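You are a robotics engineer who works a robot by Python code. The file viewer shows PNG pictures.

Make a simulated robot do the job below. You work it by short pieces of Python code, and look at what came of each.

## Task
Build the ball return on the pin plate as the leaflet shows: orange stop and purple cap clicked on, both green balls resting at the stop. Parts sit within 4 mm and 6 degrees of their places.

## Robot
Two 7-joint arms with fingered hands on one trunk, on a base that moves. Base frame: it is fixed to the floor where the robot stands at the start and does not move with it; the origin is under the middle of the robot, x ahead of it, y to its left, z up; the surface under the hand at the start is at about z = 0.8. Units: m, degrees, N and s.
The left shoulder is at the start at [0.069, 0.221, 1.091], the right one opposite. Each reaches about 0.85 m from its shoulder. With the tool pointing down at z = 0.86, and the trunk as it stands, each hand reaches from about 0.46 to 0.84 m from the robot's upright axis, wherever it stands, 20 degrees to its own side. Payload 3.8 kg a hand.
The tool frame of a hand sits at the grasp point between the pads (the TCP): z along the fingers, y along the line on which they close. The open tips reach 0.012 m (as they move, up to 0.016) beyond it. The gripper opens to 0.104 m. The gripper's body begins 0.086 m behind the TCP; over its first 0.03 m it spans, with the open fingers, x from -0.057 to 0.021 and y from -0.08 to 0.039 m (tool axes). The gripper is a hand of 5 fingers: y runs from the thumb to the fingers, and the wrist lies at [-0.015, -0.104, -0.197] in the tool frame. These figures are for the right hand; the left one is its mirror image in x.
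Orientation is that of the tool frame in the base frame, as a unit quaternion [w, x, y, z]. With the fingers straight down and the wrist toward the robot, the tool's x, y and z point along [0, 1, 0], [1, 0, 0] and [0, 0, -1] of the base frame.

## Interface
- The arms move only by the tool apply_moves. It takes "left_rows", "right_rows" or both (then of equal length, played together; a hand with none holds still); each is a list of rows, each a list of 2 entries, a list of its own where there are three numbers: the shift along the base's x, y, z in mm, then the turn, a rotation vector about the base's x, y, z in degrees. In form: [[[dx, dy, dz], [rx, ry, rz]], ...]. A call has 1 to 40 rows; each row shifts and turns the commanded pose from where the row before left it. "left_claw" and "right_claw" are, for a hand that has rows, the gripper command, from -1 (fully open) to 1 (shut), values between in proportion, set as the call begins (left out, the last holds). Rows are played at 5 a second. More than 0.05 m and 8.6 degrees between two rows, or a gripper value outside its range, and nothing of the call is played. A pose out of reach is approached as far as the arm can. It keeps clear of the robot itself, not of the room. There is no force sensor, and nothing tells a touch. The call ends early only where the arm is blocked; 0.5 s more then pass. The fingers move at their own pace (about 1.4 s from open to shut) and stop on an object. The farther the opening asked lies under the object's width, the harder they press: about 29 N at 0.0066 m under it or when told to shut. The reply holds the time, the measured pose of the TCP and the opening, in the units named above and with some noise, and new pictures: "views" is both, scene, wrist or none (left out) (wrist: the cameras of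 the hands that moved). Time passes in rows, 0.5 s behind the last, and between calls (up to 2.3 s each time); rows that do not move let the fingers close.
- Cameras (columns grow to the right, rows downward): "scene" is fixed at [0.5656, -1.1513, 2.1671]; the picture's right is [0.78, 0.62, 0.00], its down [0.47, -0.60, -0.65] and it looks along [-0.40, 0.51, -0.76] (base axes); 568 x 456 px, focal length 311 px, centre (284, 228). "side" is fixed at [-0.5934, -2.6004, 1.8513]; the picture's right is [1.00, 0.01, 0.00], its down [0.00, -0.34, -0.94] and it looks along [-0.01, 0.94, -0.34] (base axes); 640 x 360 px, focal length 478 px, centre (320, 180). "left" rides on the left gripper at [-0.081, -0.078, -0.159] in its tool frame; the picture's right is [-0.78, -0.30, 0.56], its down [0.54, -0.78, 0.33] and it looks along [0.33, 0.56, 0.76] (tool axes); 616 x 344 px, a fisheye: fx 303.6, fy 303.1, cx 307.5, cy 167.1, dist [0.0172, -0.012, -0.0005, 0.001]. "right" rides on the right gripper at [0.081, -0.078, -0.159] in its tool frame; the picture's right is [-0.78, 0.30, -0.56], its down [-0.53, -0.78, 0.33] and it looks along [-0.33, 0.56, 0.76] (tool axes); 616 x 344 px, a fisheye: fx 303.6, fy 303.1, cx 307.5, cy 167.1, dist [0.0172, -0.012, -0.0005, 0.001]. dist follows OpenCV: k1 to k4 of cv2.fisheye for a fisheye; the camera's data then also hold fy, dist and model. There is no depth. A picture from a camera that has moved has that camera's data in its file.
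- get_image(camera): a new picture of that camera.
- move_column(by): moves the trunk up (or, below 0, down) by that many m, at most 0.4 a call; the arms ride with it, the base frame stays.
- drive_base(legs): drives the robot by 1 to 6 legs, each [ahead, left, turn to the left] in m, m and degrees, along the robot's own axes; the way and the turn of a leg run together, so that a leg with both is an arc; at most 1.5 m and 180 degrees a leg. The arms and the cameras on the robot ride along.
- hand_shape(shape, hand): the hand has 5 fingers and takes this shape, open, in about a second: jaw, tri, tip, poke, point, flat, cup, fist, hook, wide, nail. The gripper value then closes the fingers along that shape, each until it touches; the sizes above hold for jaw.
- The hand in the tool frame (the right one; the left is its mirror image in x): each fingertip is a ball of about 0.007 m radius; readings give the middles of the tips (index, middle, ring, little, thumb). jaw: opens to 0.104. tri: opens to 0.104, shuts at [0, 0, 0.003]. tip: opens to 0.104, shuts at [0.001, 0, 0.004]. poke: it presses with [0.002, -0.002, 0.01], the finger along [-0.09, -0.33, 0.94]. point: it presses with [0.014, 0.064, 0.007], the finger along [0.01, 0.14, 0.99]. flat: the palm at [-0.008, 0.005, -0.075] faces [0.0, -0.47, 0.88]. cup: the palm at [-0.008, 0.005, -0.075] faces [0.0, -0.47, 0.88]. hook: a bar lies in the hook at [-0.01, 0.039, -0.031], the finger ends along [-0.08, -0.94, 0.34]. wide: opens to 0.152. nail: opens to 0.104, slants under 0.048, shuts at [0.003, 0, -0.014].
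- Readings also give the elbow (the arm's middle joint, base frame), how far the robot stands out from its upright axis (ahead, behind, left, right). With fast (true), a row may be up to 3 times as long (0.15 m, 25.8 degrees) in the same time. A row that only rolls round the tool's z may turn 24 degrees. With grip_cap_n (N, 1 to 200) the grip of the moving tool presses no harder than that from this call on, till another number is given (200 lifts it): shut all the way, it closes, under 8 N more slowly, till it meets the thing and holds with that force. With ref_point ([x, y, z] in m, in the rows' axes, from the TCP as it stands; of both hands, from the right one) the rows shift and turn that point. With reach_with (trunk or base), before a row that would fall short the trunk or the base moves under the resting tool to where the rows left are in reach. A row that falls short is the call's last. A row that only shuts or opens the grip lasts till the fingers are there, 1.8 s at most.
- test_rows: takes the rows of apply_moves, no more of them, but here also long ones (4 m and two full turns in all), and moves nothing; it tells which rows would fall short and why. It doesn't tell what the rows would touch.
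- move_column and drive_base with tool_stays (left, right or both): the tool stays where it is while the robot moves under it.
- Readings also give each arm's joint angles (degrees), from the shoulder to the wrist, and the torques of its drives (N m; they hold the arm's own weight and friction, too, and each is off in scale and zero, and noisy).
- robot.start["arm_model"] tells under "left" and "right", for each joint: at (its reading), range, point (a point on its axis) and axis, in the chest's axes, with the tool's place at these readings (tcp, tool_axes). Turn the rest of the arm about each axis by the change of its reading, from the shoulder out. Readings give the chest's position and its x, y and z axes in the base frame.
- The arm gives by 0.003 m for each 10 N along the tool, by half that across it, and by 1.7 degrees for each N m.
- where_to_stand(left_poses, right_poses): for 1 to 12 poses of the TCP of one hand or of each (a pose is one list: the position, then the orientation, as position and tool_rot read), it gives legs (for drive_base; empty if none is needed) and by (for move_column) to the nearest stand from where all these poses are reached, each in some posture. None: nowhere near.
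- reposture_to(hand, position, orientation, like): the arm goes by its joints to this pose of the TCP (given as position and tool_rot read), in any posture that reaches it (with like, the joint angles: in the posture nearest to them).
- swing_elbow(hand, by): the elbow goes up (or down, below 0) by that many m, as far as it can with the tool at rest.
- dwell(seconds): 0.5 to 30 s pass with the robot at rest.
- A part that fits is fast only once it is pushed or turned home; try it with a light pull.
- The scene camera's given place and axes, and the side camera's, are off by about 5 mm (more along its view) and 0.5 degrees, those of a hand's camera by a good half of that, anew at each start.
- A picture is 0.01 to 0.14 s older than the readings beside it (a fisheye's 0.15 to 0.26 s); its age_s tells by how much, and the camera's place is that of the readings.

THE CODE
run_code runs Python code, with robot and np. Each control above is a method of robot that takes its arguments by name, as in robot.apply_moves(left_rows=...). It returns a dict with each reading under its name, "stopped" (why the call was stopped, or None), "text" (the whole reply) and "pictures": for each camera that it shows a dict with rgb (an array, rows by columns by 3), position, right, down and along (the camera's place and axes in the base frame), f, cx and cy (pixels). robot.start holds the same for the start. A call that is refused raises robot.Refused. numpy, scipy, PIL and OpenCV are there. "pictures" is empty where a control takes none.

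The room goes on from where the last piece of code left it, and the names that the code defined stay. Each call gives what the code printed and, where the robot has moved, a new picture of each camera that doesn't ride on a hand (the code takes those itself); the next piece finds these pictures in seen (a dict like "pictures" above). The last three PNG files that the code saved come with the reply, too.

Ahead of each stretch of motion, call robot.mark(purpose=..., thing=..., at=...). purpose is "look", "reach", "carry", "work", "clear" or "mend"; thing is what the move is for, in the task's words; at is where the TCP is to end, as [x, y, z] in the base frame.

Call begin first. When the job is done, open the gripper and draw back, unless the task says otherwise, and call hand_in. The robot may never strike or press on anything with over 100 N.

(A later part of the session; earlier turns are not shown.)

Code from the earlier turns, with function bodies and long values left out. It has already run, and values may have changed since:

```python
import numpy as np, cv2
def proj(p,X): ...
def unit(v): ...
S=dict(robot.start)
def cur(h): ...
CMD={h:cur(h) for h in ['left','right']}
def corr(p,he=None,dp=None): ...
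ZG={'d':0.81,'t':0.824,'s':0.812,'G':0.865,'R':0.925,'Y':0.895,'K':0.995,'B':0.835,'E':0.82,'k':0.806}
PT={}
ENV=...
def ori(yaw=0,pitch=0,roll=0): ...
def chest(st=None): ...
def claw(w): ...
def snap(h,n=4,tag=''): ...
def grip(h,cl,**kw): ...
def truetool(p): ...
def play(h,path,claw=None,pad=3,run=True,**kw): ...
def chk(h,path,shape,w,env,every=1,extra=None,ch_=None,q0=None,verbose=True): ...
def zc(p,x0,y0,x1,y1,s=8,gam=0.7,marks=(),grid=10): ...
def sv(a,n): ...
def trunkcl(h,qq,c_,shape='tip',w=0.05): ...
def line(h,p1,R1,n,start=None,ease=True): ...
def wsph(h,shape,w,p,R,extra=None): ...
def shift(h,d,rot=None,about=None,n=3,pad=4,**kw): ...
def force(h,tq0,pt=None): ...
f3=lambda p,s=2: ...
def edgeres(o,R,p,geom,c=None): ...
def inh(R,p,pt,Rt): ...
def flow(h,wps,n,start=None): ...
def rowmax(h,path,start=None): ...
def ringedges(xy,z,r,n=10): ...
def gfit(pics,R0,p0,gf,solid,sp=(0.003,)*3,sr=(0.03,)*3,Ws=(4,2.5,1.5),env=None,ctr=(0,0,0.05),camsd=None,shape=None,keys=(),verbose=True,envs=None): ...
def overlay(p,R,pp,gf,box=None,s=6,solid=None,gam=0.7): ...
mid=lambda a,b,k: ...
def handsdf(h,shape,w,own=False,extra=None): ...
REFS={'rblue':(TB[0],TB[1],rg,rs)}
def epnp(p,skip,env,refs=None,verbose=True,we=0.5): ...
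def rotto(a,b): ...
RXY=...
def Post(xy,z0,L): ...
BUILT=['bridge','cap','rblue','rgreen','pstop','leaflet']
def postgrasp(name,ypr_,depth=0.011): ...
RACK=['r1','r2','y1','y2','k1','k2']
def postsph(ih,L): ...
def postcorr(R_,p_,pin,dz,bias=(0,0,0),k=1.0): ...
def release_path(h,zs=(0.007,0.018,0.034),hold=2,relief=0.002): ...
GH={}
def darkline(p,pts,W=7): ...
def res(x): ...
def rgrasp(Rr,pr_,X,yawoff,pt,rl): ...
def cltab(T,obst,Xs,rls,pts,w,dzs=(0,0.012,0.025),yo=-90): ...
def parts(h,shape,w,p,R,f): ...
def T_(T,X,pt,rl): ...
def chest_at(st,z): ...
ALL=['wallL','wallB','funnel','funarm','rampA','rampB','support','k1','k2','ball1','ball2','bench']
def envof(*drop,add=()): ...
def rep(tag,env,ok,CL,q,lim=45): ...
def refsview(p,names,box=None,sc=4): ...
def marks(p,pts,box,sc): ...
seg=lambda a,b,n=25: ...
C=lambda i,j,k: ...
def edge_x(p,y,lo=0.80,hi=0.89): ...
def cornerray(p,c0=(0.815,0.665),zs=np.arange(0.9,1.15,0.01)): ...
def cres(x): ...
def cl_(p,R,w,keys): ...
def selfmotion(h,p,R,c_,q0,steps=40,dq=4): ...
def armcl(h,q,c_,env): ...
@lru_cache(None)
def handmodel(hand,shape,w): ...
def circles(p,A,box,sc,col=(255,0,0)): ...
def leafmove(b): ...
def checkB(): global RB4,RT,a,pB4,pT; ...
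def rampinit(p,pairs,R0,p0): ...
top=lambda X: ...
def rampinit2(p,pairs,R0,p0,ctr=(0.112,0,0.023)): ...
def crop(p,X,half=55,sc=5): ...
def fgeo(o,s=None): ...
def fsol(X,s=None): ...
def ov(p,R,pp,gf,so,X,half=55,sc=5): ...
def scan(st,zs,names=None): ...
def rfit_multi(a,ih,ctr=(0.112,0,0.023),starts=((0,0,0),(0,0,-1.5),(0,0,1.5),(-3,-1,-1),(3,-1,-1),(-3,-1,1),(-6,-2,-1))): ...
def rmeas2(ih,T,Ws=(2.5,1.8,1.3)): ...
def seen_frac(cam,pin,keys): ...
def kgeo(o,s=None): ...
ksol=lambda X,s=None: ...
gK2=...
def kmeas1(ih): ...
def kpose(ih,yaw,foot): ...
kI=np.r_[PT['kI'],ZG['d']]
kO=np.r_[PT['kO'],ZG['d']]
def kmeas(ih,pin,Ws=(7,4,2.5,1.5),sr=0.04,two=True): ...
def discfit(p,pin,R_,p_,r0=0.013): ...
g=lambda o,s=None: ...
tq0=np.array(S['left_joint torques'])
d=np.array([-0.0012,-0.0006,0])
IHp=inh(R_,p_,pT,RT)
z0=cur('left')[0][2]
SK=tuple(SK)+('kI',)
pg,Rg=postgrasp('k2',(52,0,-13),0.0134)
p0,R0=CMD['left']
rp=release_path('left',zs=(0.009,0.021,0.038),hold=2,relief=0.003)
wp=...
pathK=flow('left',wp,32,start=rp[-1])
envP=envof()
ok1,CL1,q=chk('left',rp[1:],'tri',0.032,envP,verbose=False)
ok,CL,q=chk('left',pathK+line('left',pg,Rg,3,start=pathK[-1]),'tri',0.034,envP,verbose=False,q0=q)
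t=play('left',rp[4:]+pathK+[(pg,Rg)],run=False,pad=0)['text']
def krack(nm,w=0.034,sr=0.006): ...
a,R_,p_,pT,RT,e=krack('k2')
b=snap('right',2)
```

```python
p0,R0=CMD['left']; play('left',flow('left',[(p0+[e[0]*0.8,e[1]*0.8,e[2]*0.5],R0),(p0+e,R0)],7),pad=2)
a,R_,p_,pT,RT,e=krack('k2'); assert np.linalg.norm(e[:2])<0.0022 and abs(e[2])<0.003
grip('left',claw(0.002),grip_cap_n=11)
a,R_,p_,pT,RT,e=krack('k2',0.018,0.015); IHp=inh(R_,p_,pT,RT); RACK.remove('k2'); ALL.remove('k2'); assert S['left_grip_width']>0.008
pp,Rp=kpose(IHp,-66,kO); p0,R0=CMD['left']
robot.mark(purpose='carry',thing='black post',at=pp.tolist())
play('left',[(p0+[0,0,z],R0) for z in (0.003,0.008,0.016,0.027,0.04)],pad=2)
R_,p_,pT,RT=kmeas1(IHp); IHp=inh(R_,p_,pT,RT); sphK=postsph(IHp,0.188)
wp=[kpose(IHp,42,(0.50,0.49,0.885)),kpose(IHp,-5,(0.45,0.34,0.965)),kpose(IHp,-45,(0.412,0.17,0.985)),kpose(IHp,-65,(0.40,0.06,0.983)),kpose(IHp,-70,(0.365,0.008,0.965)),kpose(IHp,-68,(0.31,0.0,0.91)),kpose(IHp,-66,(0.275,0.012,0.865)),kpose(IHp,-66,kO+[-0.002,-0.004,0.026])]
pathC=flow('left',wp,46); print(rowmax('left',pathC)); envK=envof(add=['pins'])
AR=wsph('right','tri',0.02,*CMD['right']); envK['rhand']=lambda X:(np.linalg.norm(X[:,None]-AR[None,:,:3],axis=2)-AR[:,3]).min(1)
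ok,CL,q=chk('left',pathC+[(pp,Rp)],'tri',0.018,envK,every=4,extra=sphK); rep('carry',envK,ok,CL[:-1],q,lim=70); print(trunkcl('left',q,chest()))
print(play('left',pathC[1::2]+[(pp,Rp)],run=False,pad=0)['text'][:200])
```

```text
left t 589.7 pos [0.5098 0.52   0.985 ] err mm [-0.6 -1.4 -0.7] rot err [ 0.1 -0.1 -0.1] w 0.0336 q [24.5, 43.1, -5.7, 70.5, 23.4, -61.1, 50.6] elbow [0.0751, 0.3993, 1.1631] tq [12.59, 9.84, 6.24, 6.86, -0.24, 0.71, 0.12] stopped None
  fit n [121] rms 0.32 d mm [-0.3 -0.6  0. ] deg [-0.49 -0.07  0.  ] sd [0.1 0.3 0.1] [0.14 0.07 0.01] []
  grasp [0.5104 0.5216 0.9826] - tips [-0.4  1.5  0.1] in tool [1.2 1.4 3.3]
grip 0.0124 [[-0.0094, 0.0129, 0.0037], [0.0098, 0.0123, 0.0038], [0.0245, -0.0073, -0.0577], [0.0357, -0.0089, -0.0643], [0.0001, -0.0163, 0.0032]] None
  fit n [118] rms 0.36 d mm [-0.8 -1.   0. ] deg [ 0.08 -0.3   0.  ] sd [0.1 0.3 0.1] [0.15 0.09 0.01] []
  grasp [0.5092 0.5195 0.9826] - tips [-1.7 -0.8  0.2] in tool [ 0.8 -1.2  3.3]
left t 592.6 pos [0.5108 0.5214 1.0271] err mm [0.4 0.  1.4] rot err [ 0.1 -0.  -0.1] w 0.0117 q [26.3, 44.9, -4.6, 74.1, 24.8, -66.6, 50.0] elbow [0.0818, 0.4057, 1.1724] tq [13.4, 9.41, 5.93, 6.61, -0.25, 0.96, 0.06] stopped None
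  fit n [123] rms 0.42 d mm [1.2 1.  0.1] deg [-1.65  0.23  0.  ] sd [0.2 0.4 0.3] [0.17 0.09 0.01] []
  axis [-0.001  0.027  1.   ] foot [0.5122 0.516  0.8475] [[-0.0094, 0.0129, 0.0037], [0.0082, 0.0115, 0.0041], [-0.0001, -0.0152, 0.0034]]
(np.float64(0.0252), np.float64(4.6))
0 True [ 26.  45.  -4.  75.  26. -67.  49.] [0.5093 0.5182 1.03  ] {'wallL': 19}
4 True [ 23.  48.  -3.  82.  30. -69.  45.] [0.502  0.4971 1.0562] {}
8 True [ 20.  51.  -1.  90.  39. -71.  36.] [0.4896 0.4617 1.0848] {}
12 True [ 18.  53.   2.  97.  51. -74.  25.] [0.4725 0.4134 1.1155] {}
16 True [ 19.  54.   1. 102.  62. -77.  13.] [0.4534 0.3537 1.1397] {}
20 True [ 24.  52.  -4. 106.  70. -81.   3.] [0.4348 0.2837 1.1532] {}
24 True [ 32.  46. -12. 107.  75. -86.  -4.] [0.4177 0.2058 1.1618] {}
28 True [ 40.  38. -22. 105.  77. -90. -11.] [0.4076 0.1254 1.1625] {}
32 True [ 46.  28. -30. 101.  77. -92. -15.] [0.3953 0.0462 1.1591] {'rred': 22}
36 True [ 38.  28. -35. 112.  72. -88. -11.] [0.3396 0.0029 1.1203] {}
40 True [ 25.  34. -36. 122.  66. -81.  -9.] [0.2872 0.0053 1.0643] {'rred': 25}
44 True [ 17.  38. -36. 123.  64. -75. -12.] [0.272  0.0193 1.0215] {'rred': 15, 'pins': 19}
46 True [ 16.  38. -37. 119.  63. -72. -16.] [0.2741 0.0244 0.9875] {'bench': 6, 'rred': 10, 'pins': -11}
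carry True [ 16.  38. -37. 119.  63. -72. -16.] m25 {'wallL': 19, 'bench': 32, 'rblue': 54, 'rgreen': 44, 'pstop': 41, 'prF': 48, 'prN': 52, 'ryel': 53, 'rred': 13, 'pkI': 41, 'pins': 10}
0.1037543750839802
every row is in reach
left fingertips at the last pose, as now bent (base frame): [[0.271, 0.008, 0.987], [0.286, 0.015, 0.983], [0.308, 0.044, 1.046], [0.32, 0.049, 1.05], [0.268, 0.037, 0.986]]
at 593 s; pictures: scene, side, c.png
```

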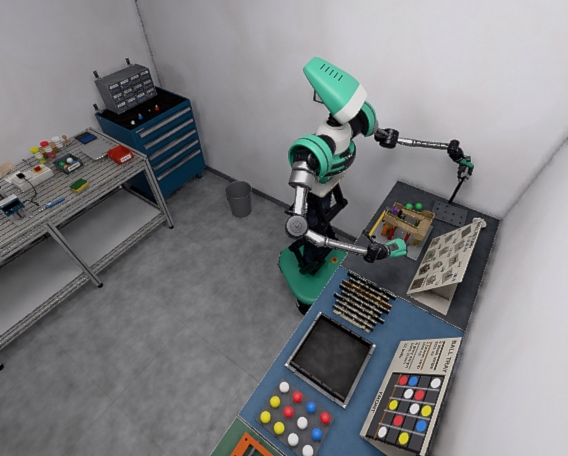

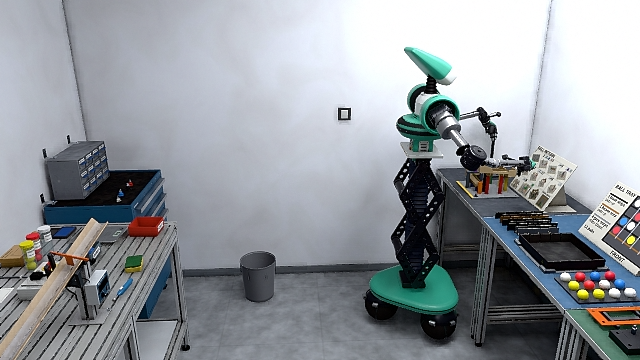

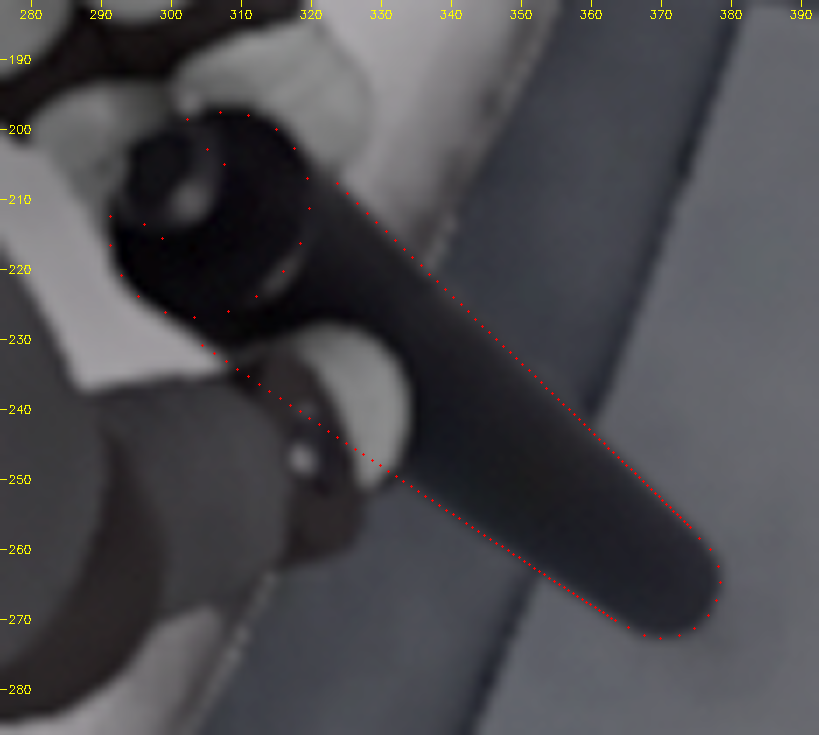

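```python
pathC=flow('left',wp,38); print(rowmax('left',pathC))
ok,CL,q=chk('left',pathC,'tri',0.018,envK,verbose=False,extra=sphK); rep('carry',envK,ok,CL,q); assert ok and CL.min()>0.008
r=play('left',pathC,pad=2); r=play('left',[],pad=1) if False else r
REFS['pkI']=(np.eye(3),kI,kgeo,ksol)
R_,p_,ps,pT,RT=kmeas(IHp,'kO',Ws=(6,4,2.5,1.5))
```

```text
(np.float64(0.0299), np.float64(5.6))
carry True [ 16.  38. -36. 123.  64. -73. -13.] m21 {'wallL': 20, 'bench': 32, 'pstop': 41, 'rred': 13, 'pkI': 41, 'pins': 10}
left t 600.7 pos [0.2709 0.0205 1.0137] err mm [-0.8 -1.5  0.3] rot err [-0.1  0.1 -0.1] w 0.0119 q [17.4, 39.0, -36.9, 122.7, 64.0, -72.9, -12.4] elbow [0.0541, 0.3735, 1.1263] tq [10.0, 1.31, 6.27, 6.82, 0.51, 0.69, 0.13] stopped None
   epnp left [] [27, 21, 26, 139, 40] [-0.34 -0.29  1.12  0.05  0.02  0.02] res 0.34
   epnp right [] [115, 40, 122, 53, 62, 48, 189, 206, 61] [ 0.16  1.83 -0.91  0.01  0.09  0.12] res 0.41
  fit n [124, 126] rms 0.47 d mm [-0.4 -0.1  1. ] deg [-0.01  1.01  0.  ] sd [0.2 0.2 0.5] [0.11 0.09 0.01] [ 2.5  0.  -0. ]
  foot - pin [-6.4 -6.8 26.4] axis [0.02  0.001 1.   ] grasp in tool [-0.2  0.3  2.4] [[-0.0094, 0.0129, 0.0037], [0.0089, 0.0116, 0.0043], [-0.0001, -0.0152, 0.0034]]
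at 601 s; pictures: scene, side, a.png, b.png
```

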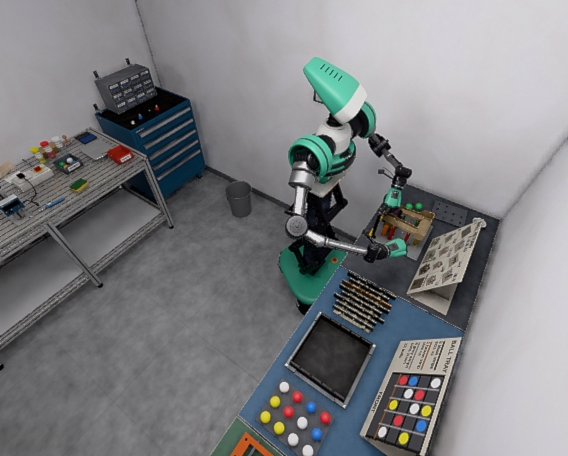

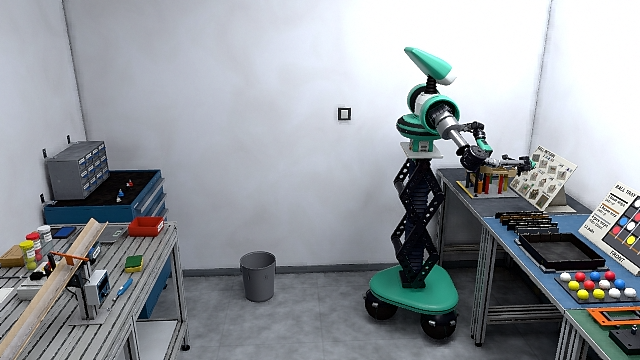

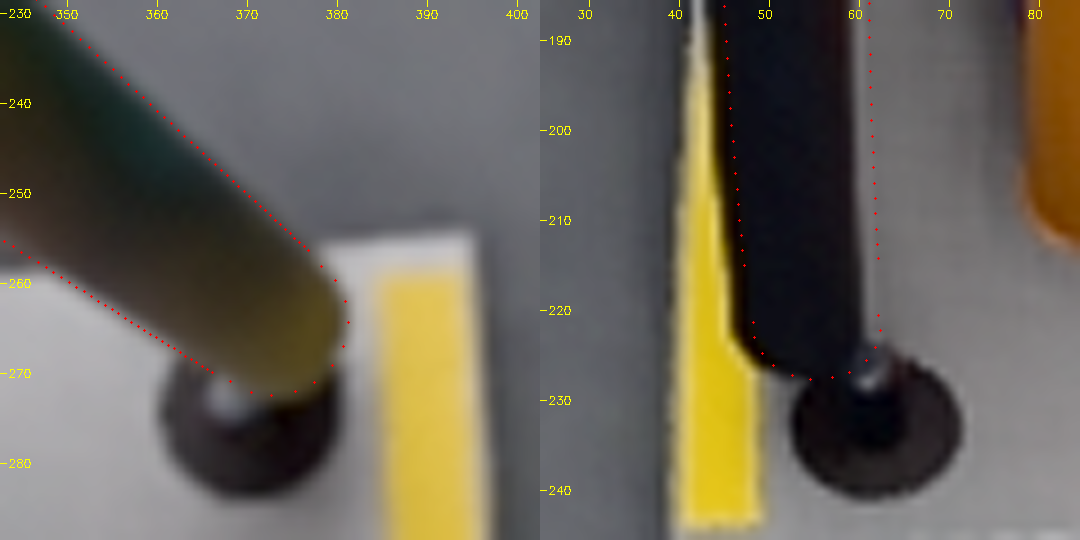

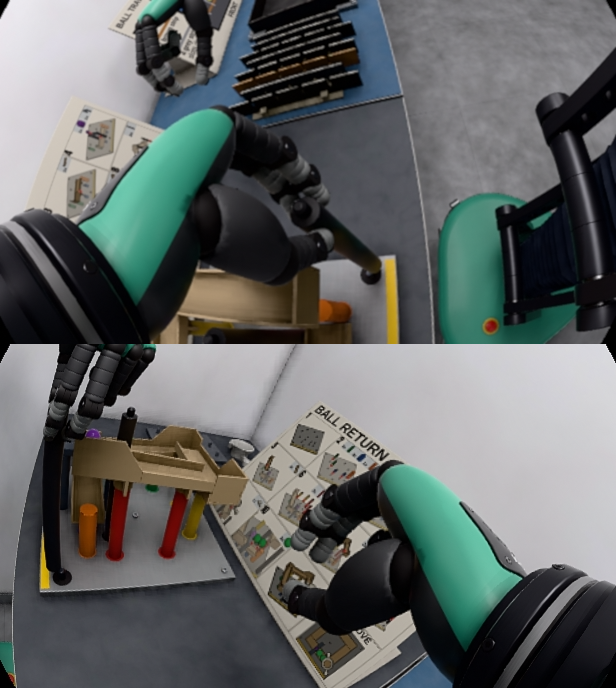

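```python
def discoff(p,pin,R_,p_,r0=0.013,Ws=(3,2,1.3),pad=0.0125):
    P=np.r_[PT[pin],ZG['d']]
    def post(X):
        L=(X-p_)@R_; return np.maximum(np.hypot(L[...,0],L[...,1])-pad,-L[...,2]-0.002)
    gf=lambda o,s=None:np.array(ringedges(np.zeros(2),0,r0,20))
    Rk,pk,ob,sh=gfit([p],np.eye(3),P,gf,lambda X,s=None:(np.hypot(X[...,0],X[...,1])<0.0055)&(X[...,2]>0.0005)&(X[...,2]<0.0135),sp=(0.002,0.002,0.00001),sr=(1e-4,)*3,Ws=Ws,envs=[[post]+[ENV[k] for k in ('rblue','prN','rred','bridge')]],ctr=(0,0,0),verbose=False)
    n=0 if ob[0] is None else len(ob[0]['I']); print('  disc',p['hand'],((pk-P)*1000).round(2),'n',n); return pk-P,n
def kmeas2(ih,pin,Ws=(2.5,1.8,1.3),pics=None):
    sph_=postsph(ih,0.188); ps=pics or [snap('left',3),snap('right',3)]; ev=[ENV['cap'],ENV['pstop']]
    if not pics:
        epnp(ps[0],SK+(pin,),[handsdf('left','tri',0.018,True,sph_)]+ev,verbose=False); epnp(ps[1],SK+(pin,),[handsdf('left','tri',0.018,False,sph_)]+ev,verbose=False)
    pT,RT=truetool(ps[0])[:2]; R_,p_=RT@ih[0],pT+RT@ih[1]
    for p in ps:
        d,n=discoff(p,pin,R_,p_)
        if n>=6: A=np.array([p['right'],p['down'],p['along']]); p['dp']=p['dp']+np.r_[-A@d*1000,0,0,0]
    pT,RT=truetool(ps[0])[:2]; ev=ev+[ENV[k] for k in REFS]
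    R_,p_,ob,_=gfit(ps,RT@ih[0],pT+RT@ih[1],kgeo,ksol,sp=(0.001,0.001,0.0006),sr=(0.04,0.04,0.0001),Ws=Ws,envs=[[handsdf('left','tri',0.018,True)]+ev,[handsdf('left','tri',0.018)]+ev],camsd=0.0003,ctr=(0,0,GH['k']))
    P=np.r_[PT[pin],ZG['d']]; print('  foot - pin',((p_-P)*1000).round(1),'axis',R_[:,2].round(3),'grasp in tool',(RT.T@(p_+R_[:,2]*GH['k']-pT)*1000).round(1),ps[0]['tips'][[0,1,4]].tolist())
    T=[]
    for p in ps:
        uv=proj(corr(p),p_).astype(int); x0=int(np.clip(uv[0]-30,0,556)); y0=int(np.clip(uv[1]-35,0,284)); T.append(overlay(p,R_,p_,kgeo,(x0,y0,x0+60,y0+60),9,ksol))
    sv(np.hstack(T),'a.png'); return R_,p_,ps,pT,RT
IHp=inh(R_,p_,pT,RT); R_,p_,ps,pT,RT=kmeas2(IHp,'kO')
```

```text
  disc left [1.94 0.34 0.  ] n 22
  disc right [-0.11 -1.11  0.  ] n 29
  fit n [122, 134] rms 0.39 d mm [-0.3  0.3  0.8] deg [-0.04 -0.05  0.  ] sd [0.2 0.2 0.4] [0.11 0.08 0.01] [ 0.1 -0.1 -0.1]
  foot - pin [-8.5 -7.  27.2] axis [0.019 0.002 1.   ] grasp in tool [-0.6 -0.1  1.6] [[-0.0094, 0.0129, 0.0037], [0.0089, 0.0116, 0.0043], [-0.0001, -0.0152, 0.0034]]
at 601 s; pictures: a.png
```

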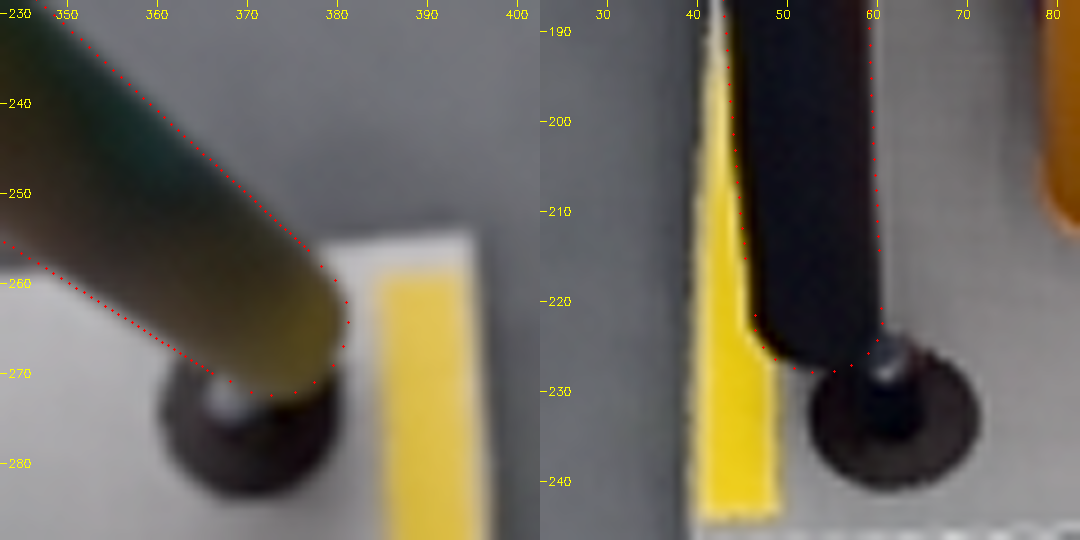

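```python
IHp=inh(R_,p_,pT,RT); p1,R1=postcorr(R_,p_,'kO',0.0148)
play('left',line('left',p1,R1,5),pad=3); tq0=np.array(S['left_joint torques'])
R_,p_,ps,pT,RT=kmeas2(IHp,'kO')
```

```text
left t 602.4 pos [0.2773 0.0275 1.0009] err mm [ 0.4 -1.2 -0.2] rot err [-0.  -0.1 -0.3] w 0.0119 q [16.3, 39.8, -36.8, 121.5, 63.7, -70.7, -15.1] elbow [0.05, 0.3767, 1.1253] tq [9.84, 0.78, 6.13, 6.86, 0.48, 0.91, 0.11] stopped None
  disc left [1.85 0.07 0.  ] n 19
  disc right [-0.16 -1.37 -0.  ] n 26
  fit n [121, 134] rms 0.36 d mm [-0.   0.2  0.3] deg [-0.04  0.03  0.  ] sd [0.2 0.2 0.4] [0.1  0.09 0.01] [-0.4  0.1 -0.1]
  foot - pin [ 1.3  0.8 16.4] axis [-0.003  0.001  1.   ] grasp in tool [-0.6 -0.3  1.2] [[-0.0094, 0.0129, 0.0037], [0.0089, 0.0116, 0.0043], [-0.0001, -0.0152, 0.0034]]
at 602 s; pictures: scene, side, a.png
```

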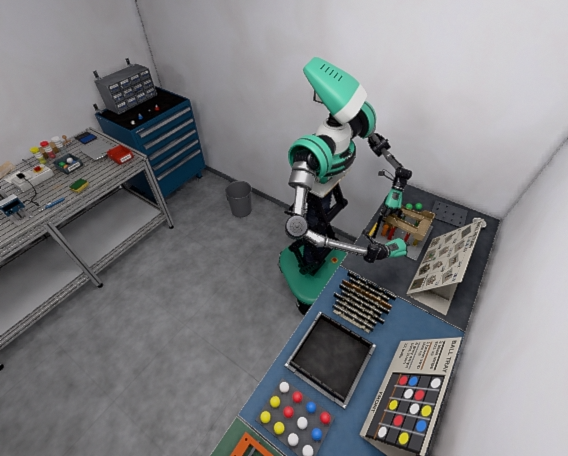

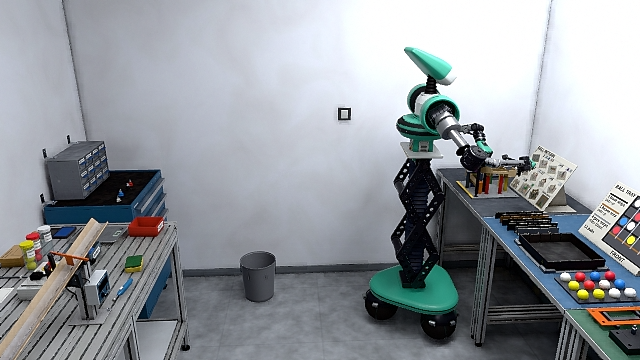

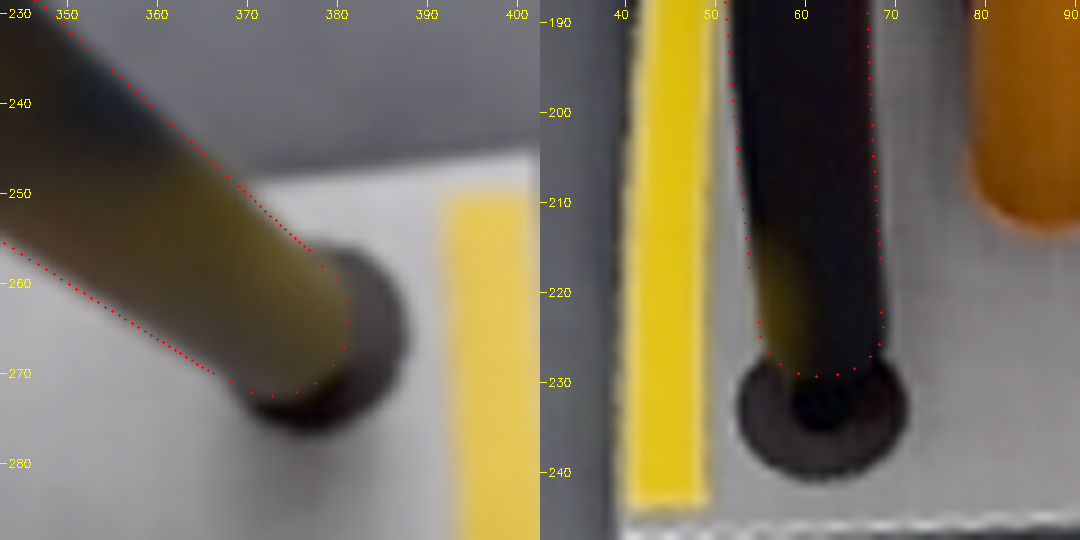

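```python
IHp=inh(R_,p_,pT,RT); p0,R0=CMD['left']; d=np.array([-0.0012,-0.0008,0])
play('left',[(p0+d*0.8-[0,0,0.0015],R0),(p0+d-[0,0,0.0042],R0),(p0+d-[0,0,0.0075],R0)],pad=2); print('F',force('left',tq0))
R_,p_,ps,pT,RT=kmeas2(IHp,'kO',Ws=(2.2,1.6,1.3))
```

```text
left t 603.5 pos [0.2768 0.0257 0.9987] err mm [ 1.1 -2.2  5.1] rot err [-0.2 -0.2 -0.1] w 0.0115 q [16.0, 39.7, -37.0, 121.1, 63.5, -70.1, -15.4] elbow [0.0481, 0.3764, 1.1256] tq [5.68, 3.73, 4.0, 3.88, -0.27, 0.1, -0.09] stopped None
F [ 0.   0.2 10.5]
  disc left [ 1.36 -0.19  0.  ] n 20
  disc right [-0.52 -2.14 -0.  ] n 22
  fit n [115, 46] rms 0.53 d mm [-0.3 -1.   1. ] deg [-0.31  0.58  0.  ] sd [0.2 0.2 0.4] [0.18 0.2  0.01] [-1.4  0.1  0. ]
  foot - pin [ 0.2 -3.9 12.8] axis [0.004 0.012 1.   ] grasp in tool [-1.4  0.6  0.4] [[-0.0109, 0.0127, 0.0049], [0.0096, 0.0112, 0.0045], [-0.0024, -0.0139, 0.0027]]
at 604 s; pictures: scene, side, a.png
```

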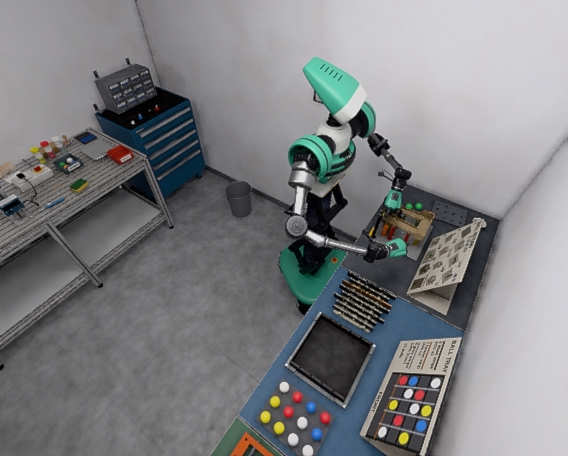

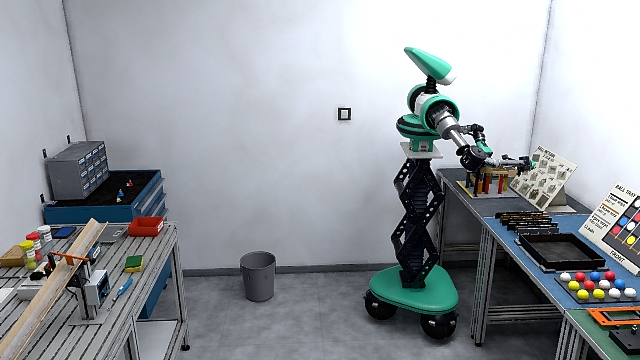

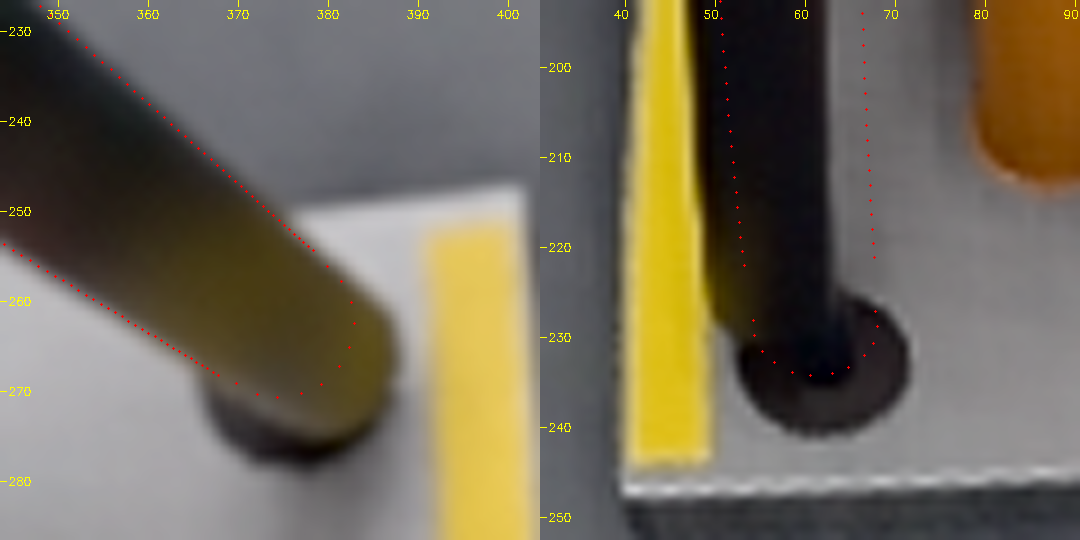

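```python
def kstart(ih,pT,RT,foot):
    g=pT+RT@(ih[1]+ih[0][:,2]*GH['k']); ax=unit(g-foot); R=rotto(np.array([0,0,1.]),ax); return inh(R,g-ax*GH['k'],pT,RT)
ih=kstart(IHp,pT,RT,kO+[-0.007,-0.002,0.012]); R_,p_,ps,pT,RT=kmeas2(ih,'kO',Ws=(3,2,1.3)); ihc=inh(R_,p_,pT,RT)
robot.mark(purpose='mend',thing='black post',at=(CMD['left'][0]+[0,0,0.007]).tolist())
shift('left',[0,0,0.0075],n=3,pad=3); print('F',force('left',tq0))
R_,p_,ps,pT,RT=kmeas2(ihc,'kO',Ws=(5,3,2,1.3))
```

```text
disc left [2.32 0.03 0.  ] n 13
  disc right [-0.02 -2.12 -0.  ] n 23
  fit n [124, 132] rms 0.33 d mm [-0.4 -0.8  0.2] deg [ 1.37 -0.27  0.  ] sd [0.2 0.2 0.4] [0.11 0.08 0.01] [ 0.1  0.  -0. ]
  foot - pin [-7.5  1.2 12.2] axis [ 0.043 -0.018  0.999] grasp in tool [-1.3  0.3  1.1] [[-0.0109, 0.0127, 0.0049], [0.0096, 0.0112, 0.0045], [-0.0024, -0.0139, 0.0027]]
left t 604.8 pos [0.2754 0.0261 1.0015] err mm [-0.3 -1.8  0.4] rot err [ 0.1 -0.1 -0. ] w 0.0121 q [16.1, 39.9, -36.9, 121.6, 63.5, -70.5, -15.0] elbow [0.0521, 0.374, 1.1257] tq [9.4, 1.27, 6.38, 6.97, 0.5, 0.89, 0.08] stopped None
F [ 0.2 -0.4 -0.3]
  disc left [0. 0. 0.] n 0
  disc right [ 0.03 -1.8   0.  ] n 30
  fit n [125, 126] rms 0.39 d mm [ 0.2  0.6 -0.3] deg [-0.52 -0.88 -0.  ] sd [0.2 0.2 0.5] [0.11 0.1  0.01] [0.5 0.8 0.2]
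  foot - pin [-3.8  2.3 15.9] axis [ 0.029 -0.014  0.999] grasp in tool [-0.8 -0.2  1.3] [[-0.0109, 0.0127, 0.0049], [0.0092, 0.0103, 0.0047], [-0.0011, -0.014, 0.0037]]
at 605 s; pictures: scene, side, a.png
```

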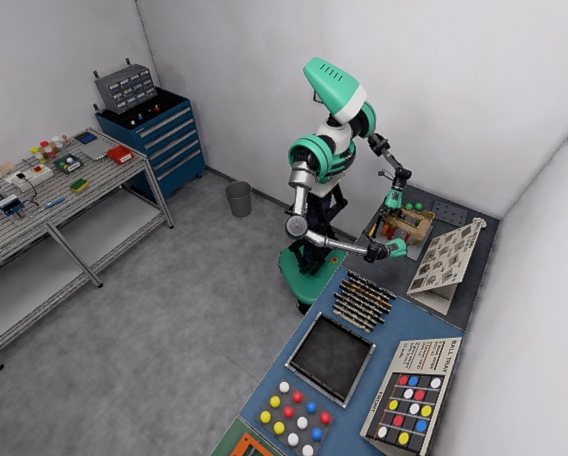

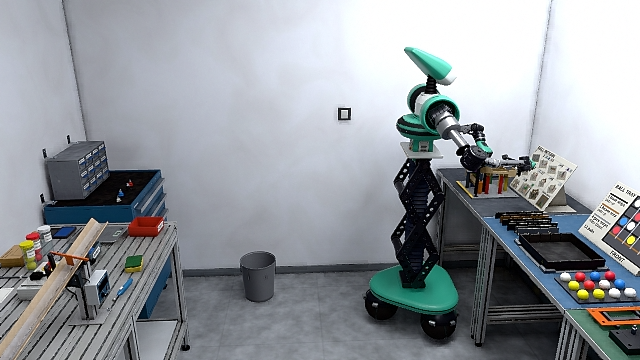

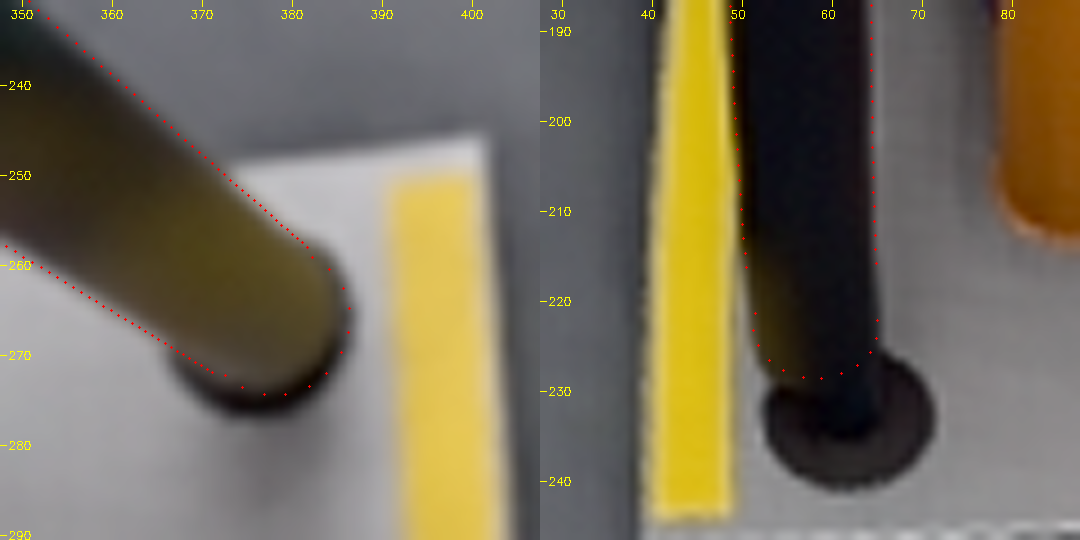

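```python
DOFF={'left':np.array([0.0019,0.0001,0]),'right':np.array([-0.0001,-0.0015,0])}
def kmeas3(ih,pin,grid=(-0.003,0,0.003)):
    sph_=postsph(ih,0.188); ps=[snap('left',3),snap('right',3)]; ev=[ENV['cap'],ENV['pstop']]
    epnp(ps[0],SK+(pin,),[handsdf('left','tri',0.018,True,sph_)]+ev,verbose=False); epnp(ps[1],SK+(pin,),[handsdf('left','tri',0.018,False,sph_)]+ev,verbose=False)
    def app(p,d): A=np.array([p['right'],p['down'],p['along']]); p['dp']=p['dp']+np.r_[-A@d*1000,0,0,0]
    for p in ps: app(p,DOFF[p['hand']])
    ev=[ENV[k] for k in ('pstop','rred')]; envs=[[handsdf('left','tri',0.018,True)]+ev,[handsdf('left','tri',0.018)]+ev]
    def fit(ih,Ws):
        pT,RT=truetool(ps[0])[:2]
        R_,p_,ob,_=gfit(ps,RT@ih[0],pT+RT@ih[1],kgeo,ksol,sp=(0.001,0.001,0.0004),sr=(0.03,0.03,0.0001),Ws=Ws,envs=envs,camsd=0.0003,ctr=(0,0,GH['k']),verbose=False)
        sc=sum((np.abs(edgeres(o,R_,p_,kgeo(R_.T@(o['c']['position']-p_))))<0.55).sum() for o in ob if o is not None); return sc,R_,p_,pT,RT
    pT,RT=truetool(ps[0])[:2]; f0=pT+RT@ih[1]
    res=sorted([fit(kstart(ih,pT,RT,f0+[dx,dy,0]),(2,1.3)) for dx in grid for dy in grid],key=lambda r:-r[0]); P=np.r_[PT[pin],ZG['d']]
    print('  ',[(int(r[0]),((r[2]-P)*1000).round(1).tolist()) for r in res[:3]]); sc,R_,p_,pT,RT=res[0]; ih=inh(R_,p_,pT,RT)
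    for p in ps:
        d,n=discoff(p,pin,R_,p_,Ws=(1.5,1.2),pad=0.0112)
        if n>=10: app(p,d)
    sc,R_,p_,pT,RT=fit(ih,(1.5,1.2))
    print('  foot - pin',((p_-P)*1000).round(1),sc,'axis',R_[:,2].round(3),'grasp in tool',(RT.T@(p_+R_[:,2]*GH['k']-pT)*1000).round(1),ps[0]['tips'][[0,1,4]].tolist())
    T=[]
    for p in ps:
        uv=proj(corr(p),p_).astype(int); x0=int(np.clip(uv[0]-30,0,556)); y0=int(np.clip(uv[1]-35,0,284)); T.append(overlay(p,R_,p_,kgeo,(x0,y0,x0+60,y0+60),9,ksol))
    sv(np.hstack(T),'a.png'); return R_,p_,ps,pT,RT
IHp=inh(R_,p_,pT,RT); R_,p_,ps,pT,RT=kmeas3(IHp,'kO')
```

```text
[(225, [-3.8, 0.9, 15.7]), (224, [-3.9, 0.9, 15.7]), (223, [-3.7, 0.8, 15.7])]
  disc left [ 0.22 -0.41  0.  ] n 12
  disc right [ 0.21 -0.47  0.  ] n 27
  foot - pin [-4.   1.3 15.7] 227 axis [ 0.021 -0.008  1.   ] grasp in tool [-0.5  0.3  1.5] [[-0.0109, 0.0127, 0.0049], [0.0092, 0.0103, 0.0047], [-0.0011, -0.014, 0.0037]]
at 605 s; pictures: a.png
```

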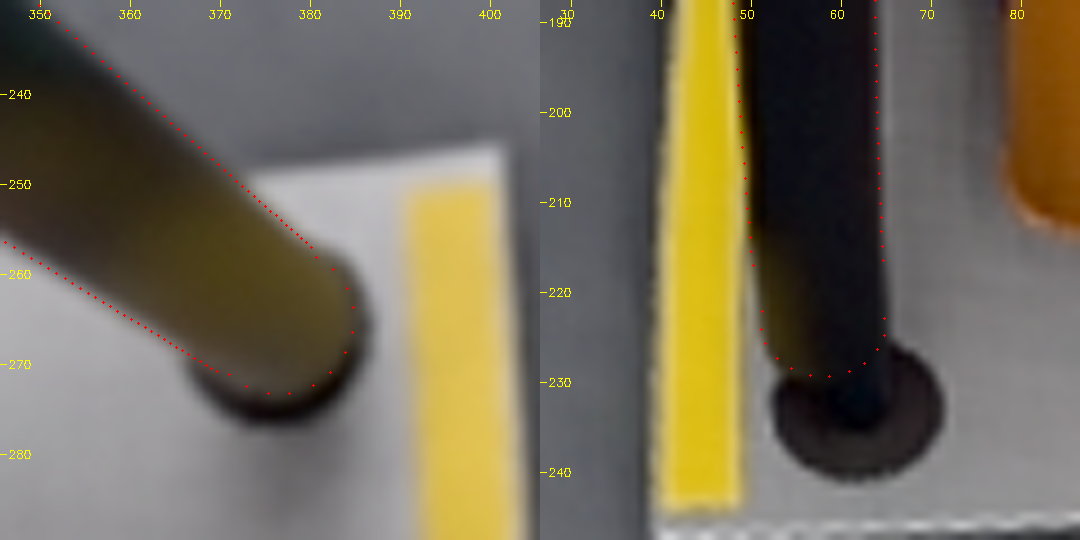

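```python
IHp=inh(R_,p_,pT,RT); p1,R1=postcorr(R_,p_,'kO',0.0138)
play('left',line('left',p1,R1,3),pad=2); print('F',force('left',tq0))
R_,p_,ps,pT,RT=kmeas3(IHp,'kO')
```

```text
left t 605.9 pos [0.2765 0.0261 1.0001] err mm [ 0.4 -1.8  0.8] rot err [-0.1 -0.2 -0.2] w 0.0121 q [15.3, 40.3, -36.6, 122.0, 63.0, -69.0, -15.9] elbow [0.046, 0.3776, 1.1236] tq [9.02, 1.35, 5.93, 6.96, 0.53, 0.81, 0.07] stopped None
F [ 0.6 -0.2  0.3]
   [(202, [0.7, -1.6, 14.4]), (195, [0.3, -1.2, 14.5]), (145, [1.1, -1.9, 14.6])]
  disc left [-2.96 -0.5  -0.  ] n 23
  disc right [-0.04 -0.95 -0.  ] n 25
  foot - pin [ 2.6 -0.3 14.5] 237 axis [-0.004  0.002  1.   ] grasp in tool [-0.5  0.4  1.8] [[-0.0109, 0.0127, 0.0049], [0.0092, 0.0103, 0.0047], [-0.0011, -0.014, 0.0037]]
at 606 s; pictures: scene, side, a.png
```

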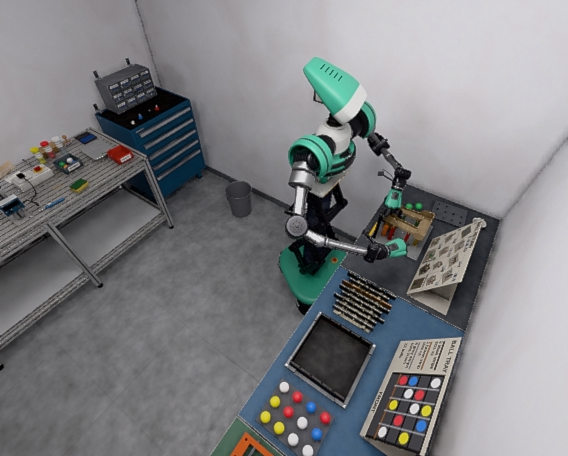

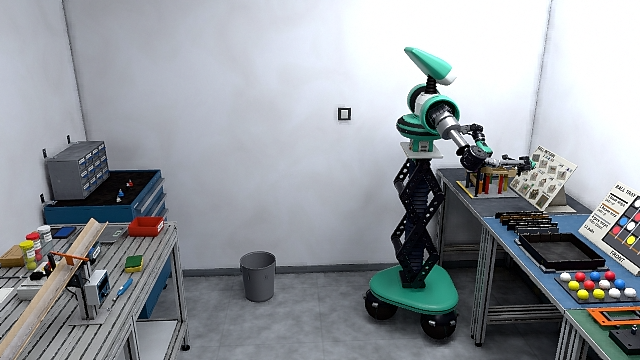

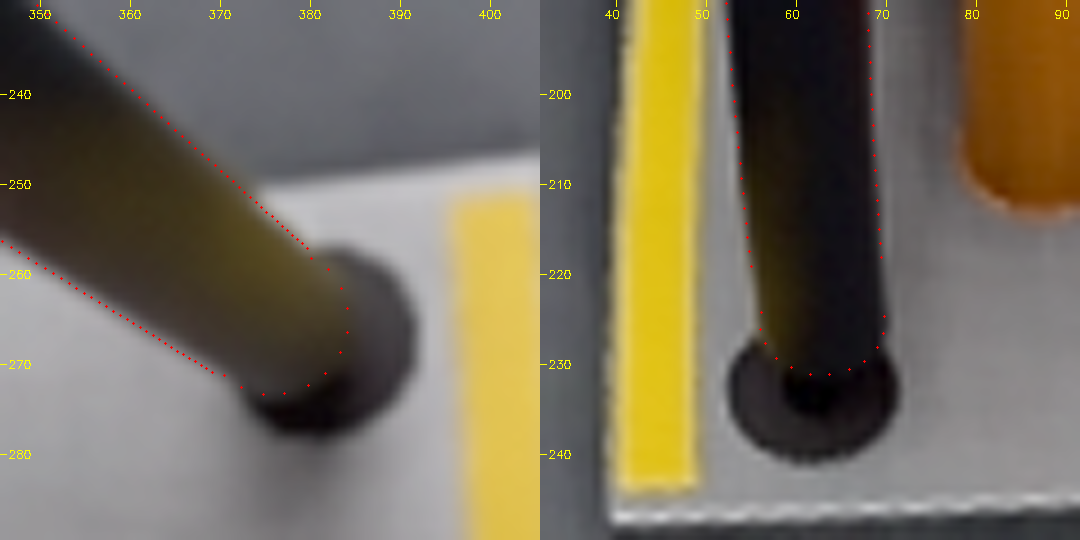

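```python
IHp=inh(R_,p_,pT,RT); p0,R0=CMD['left']; d=np.array([-0.0023,0.0004,0])
play('left',[(p0+d-[0,0,0.0006],R0),(p0+d-[0,0,0.0028],R0),(p0+d-[0,0,0.0052],R0)],pad=2); print('F',force('left',tq0))
R_,p_,ps,pT,RT=kmeas3(IHp,'kO')
```

```text
left t 607.0 pos [0.2739 0.0253 0.9958] err mm [ 0.1 -3.   1.7] rot err [-0.  -0.2 -0.2] w 0.0121 q [14.7, 40.4, -36.9, 121.9, 62.6, -68.4, -16.1] elbow [0.0438, 0.3759, 1.1253] tq [8.78, 1.53, 6.27, 6.63, 0.54, 0.89, 0.09] stopped None
F [0.3 0.3 0.9]
   [(231, [-0.5, 0.0, 8.7]), (229, [-0.5, -0.1, 8.6]), (228, [-0.5, -0.0, 8.6])]
  disc left [-0.29 -0.02  0.  ] n 21
  disc right [ 0.17 -0.72 -0.  ] n 23
  foot - pin [-0.3  0.1  8.7] 228 axis [-0.003 -0.005  1.   ] grasp in tool [-0.5  0.5  1.9] [[-0.0109, 0.0127, 0.0049], [0.0092, 0.0103, 0.0047], [-0.0011, -0.014, 0.0037]]
at 607 s; pictures: scene, side, a.png
```

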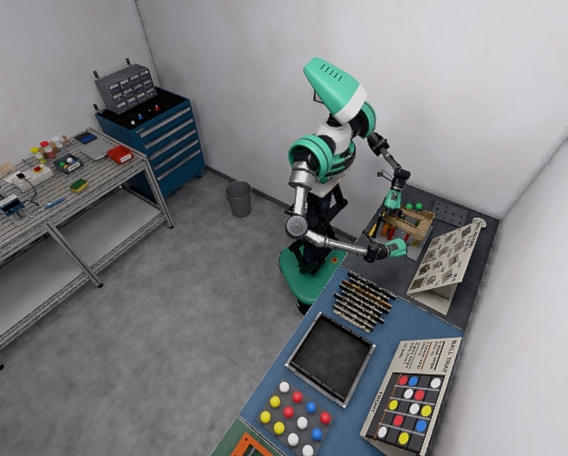

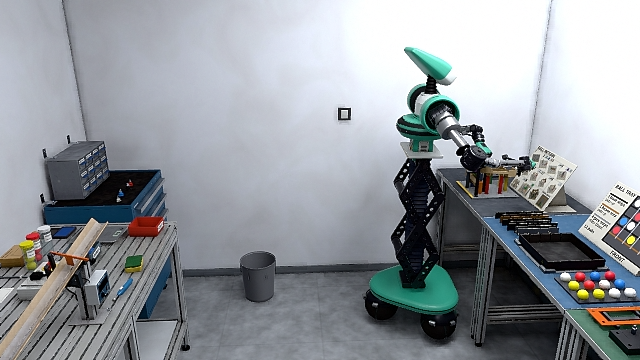

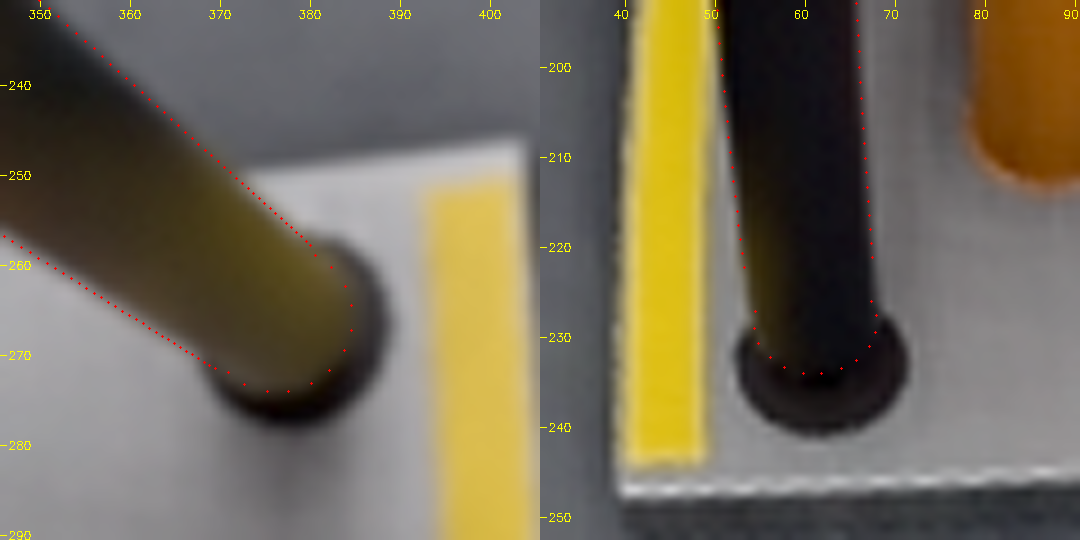

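```python
IHp=inh(R_,p_,pT,RT); z0=cur('left')[0][2]
robot.mark(purpose='work',thing='black post',at=(CMD['left'][0]-[0,0,0.009]).tolist())
shift('left',[0.0004,0.0006,-0.0108],n=4,pad=3); print('F',force('left',tq0),'tcp dz',round((cur('left')[0][2]-z0)*1000,1))
R_,p_,ps,pT,RT=kmeas3(IHp,'kO',grid=(0,))
```

```text
left t 608.5 pos [0.2748 0.028  0.9855] err mm [ 0.6 -0.9  2.2] rot err [-0.1 -0.2 -0.2] w 0.0119 q [13.8, 40.6, -37.1, 120.8, 62.5, -67.0, -17.5] elbow [0.0399, 0.3837, 1.1234] tq [7.78, 3.16, 4.94, 5.73, 0.16, 0.39, 0.07] stopped None
F [ 0.7 -1.1  3.9] tcp dz -10.3
   [(206, [-0.5, 1.1, -0.5])]
  disc left [0.49 0.06 0.  ] n 4
  disc right [ 0.08 -0.58 -0.  ] n 23
  foot - pin [ 0.5  0.1 -0.3] 221 axis [-0.004  0.006  1.   ] grasp in tool [-0.8  0.4  1.9] [[-0.0098, 0.0123, 0.004], [0.0077, 0.0118, 0.0045], [0.0005, -0.0142, 0.0029]]
at 609 s; pictures: scene, side, a.png
```

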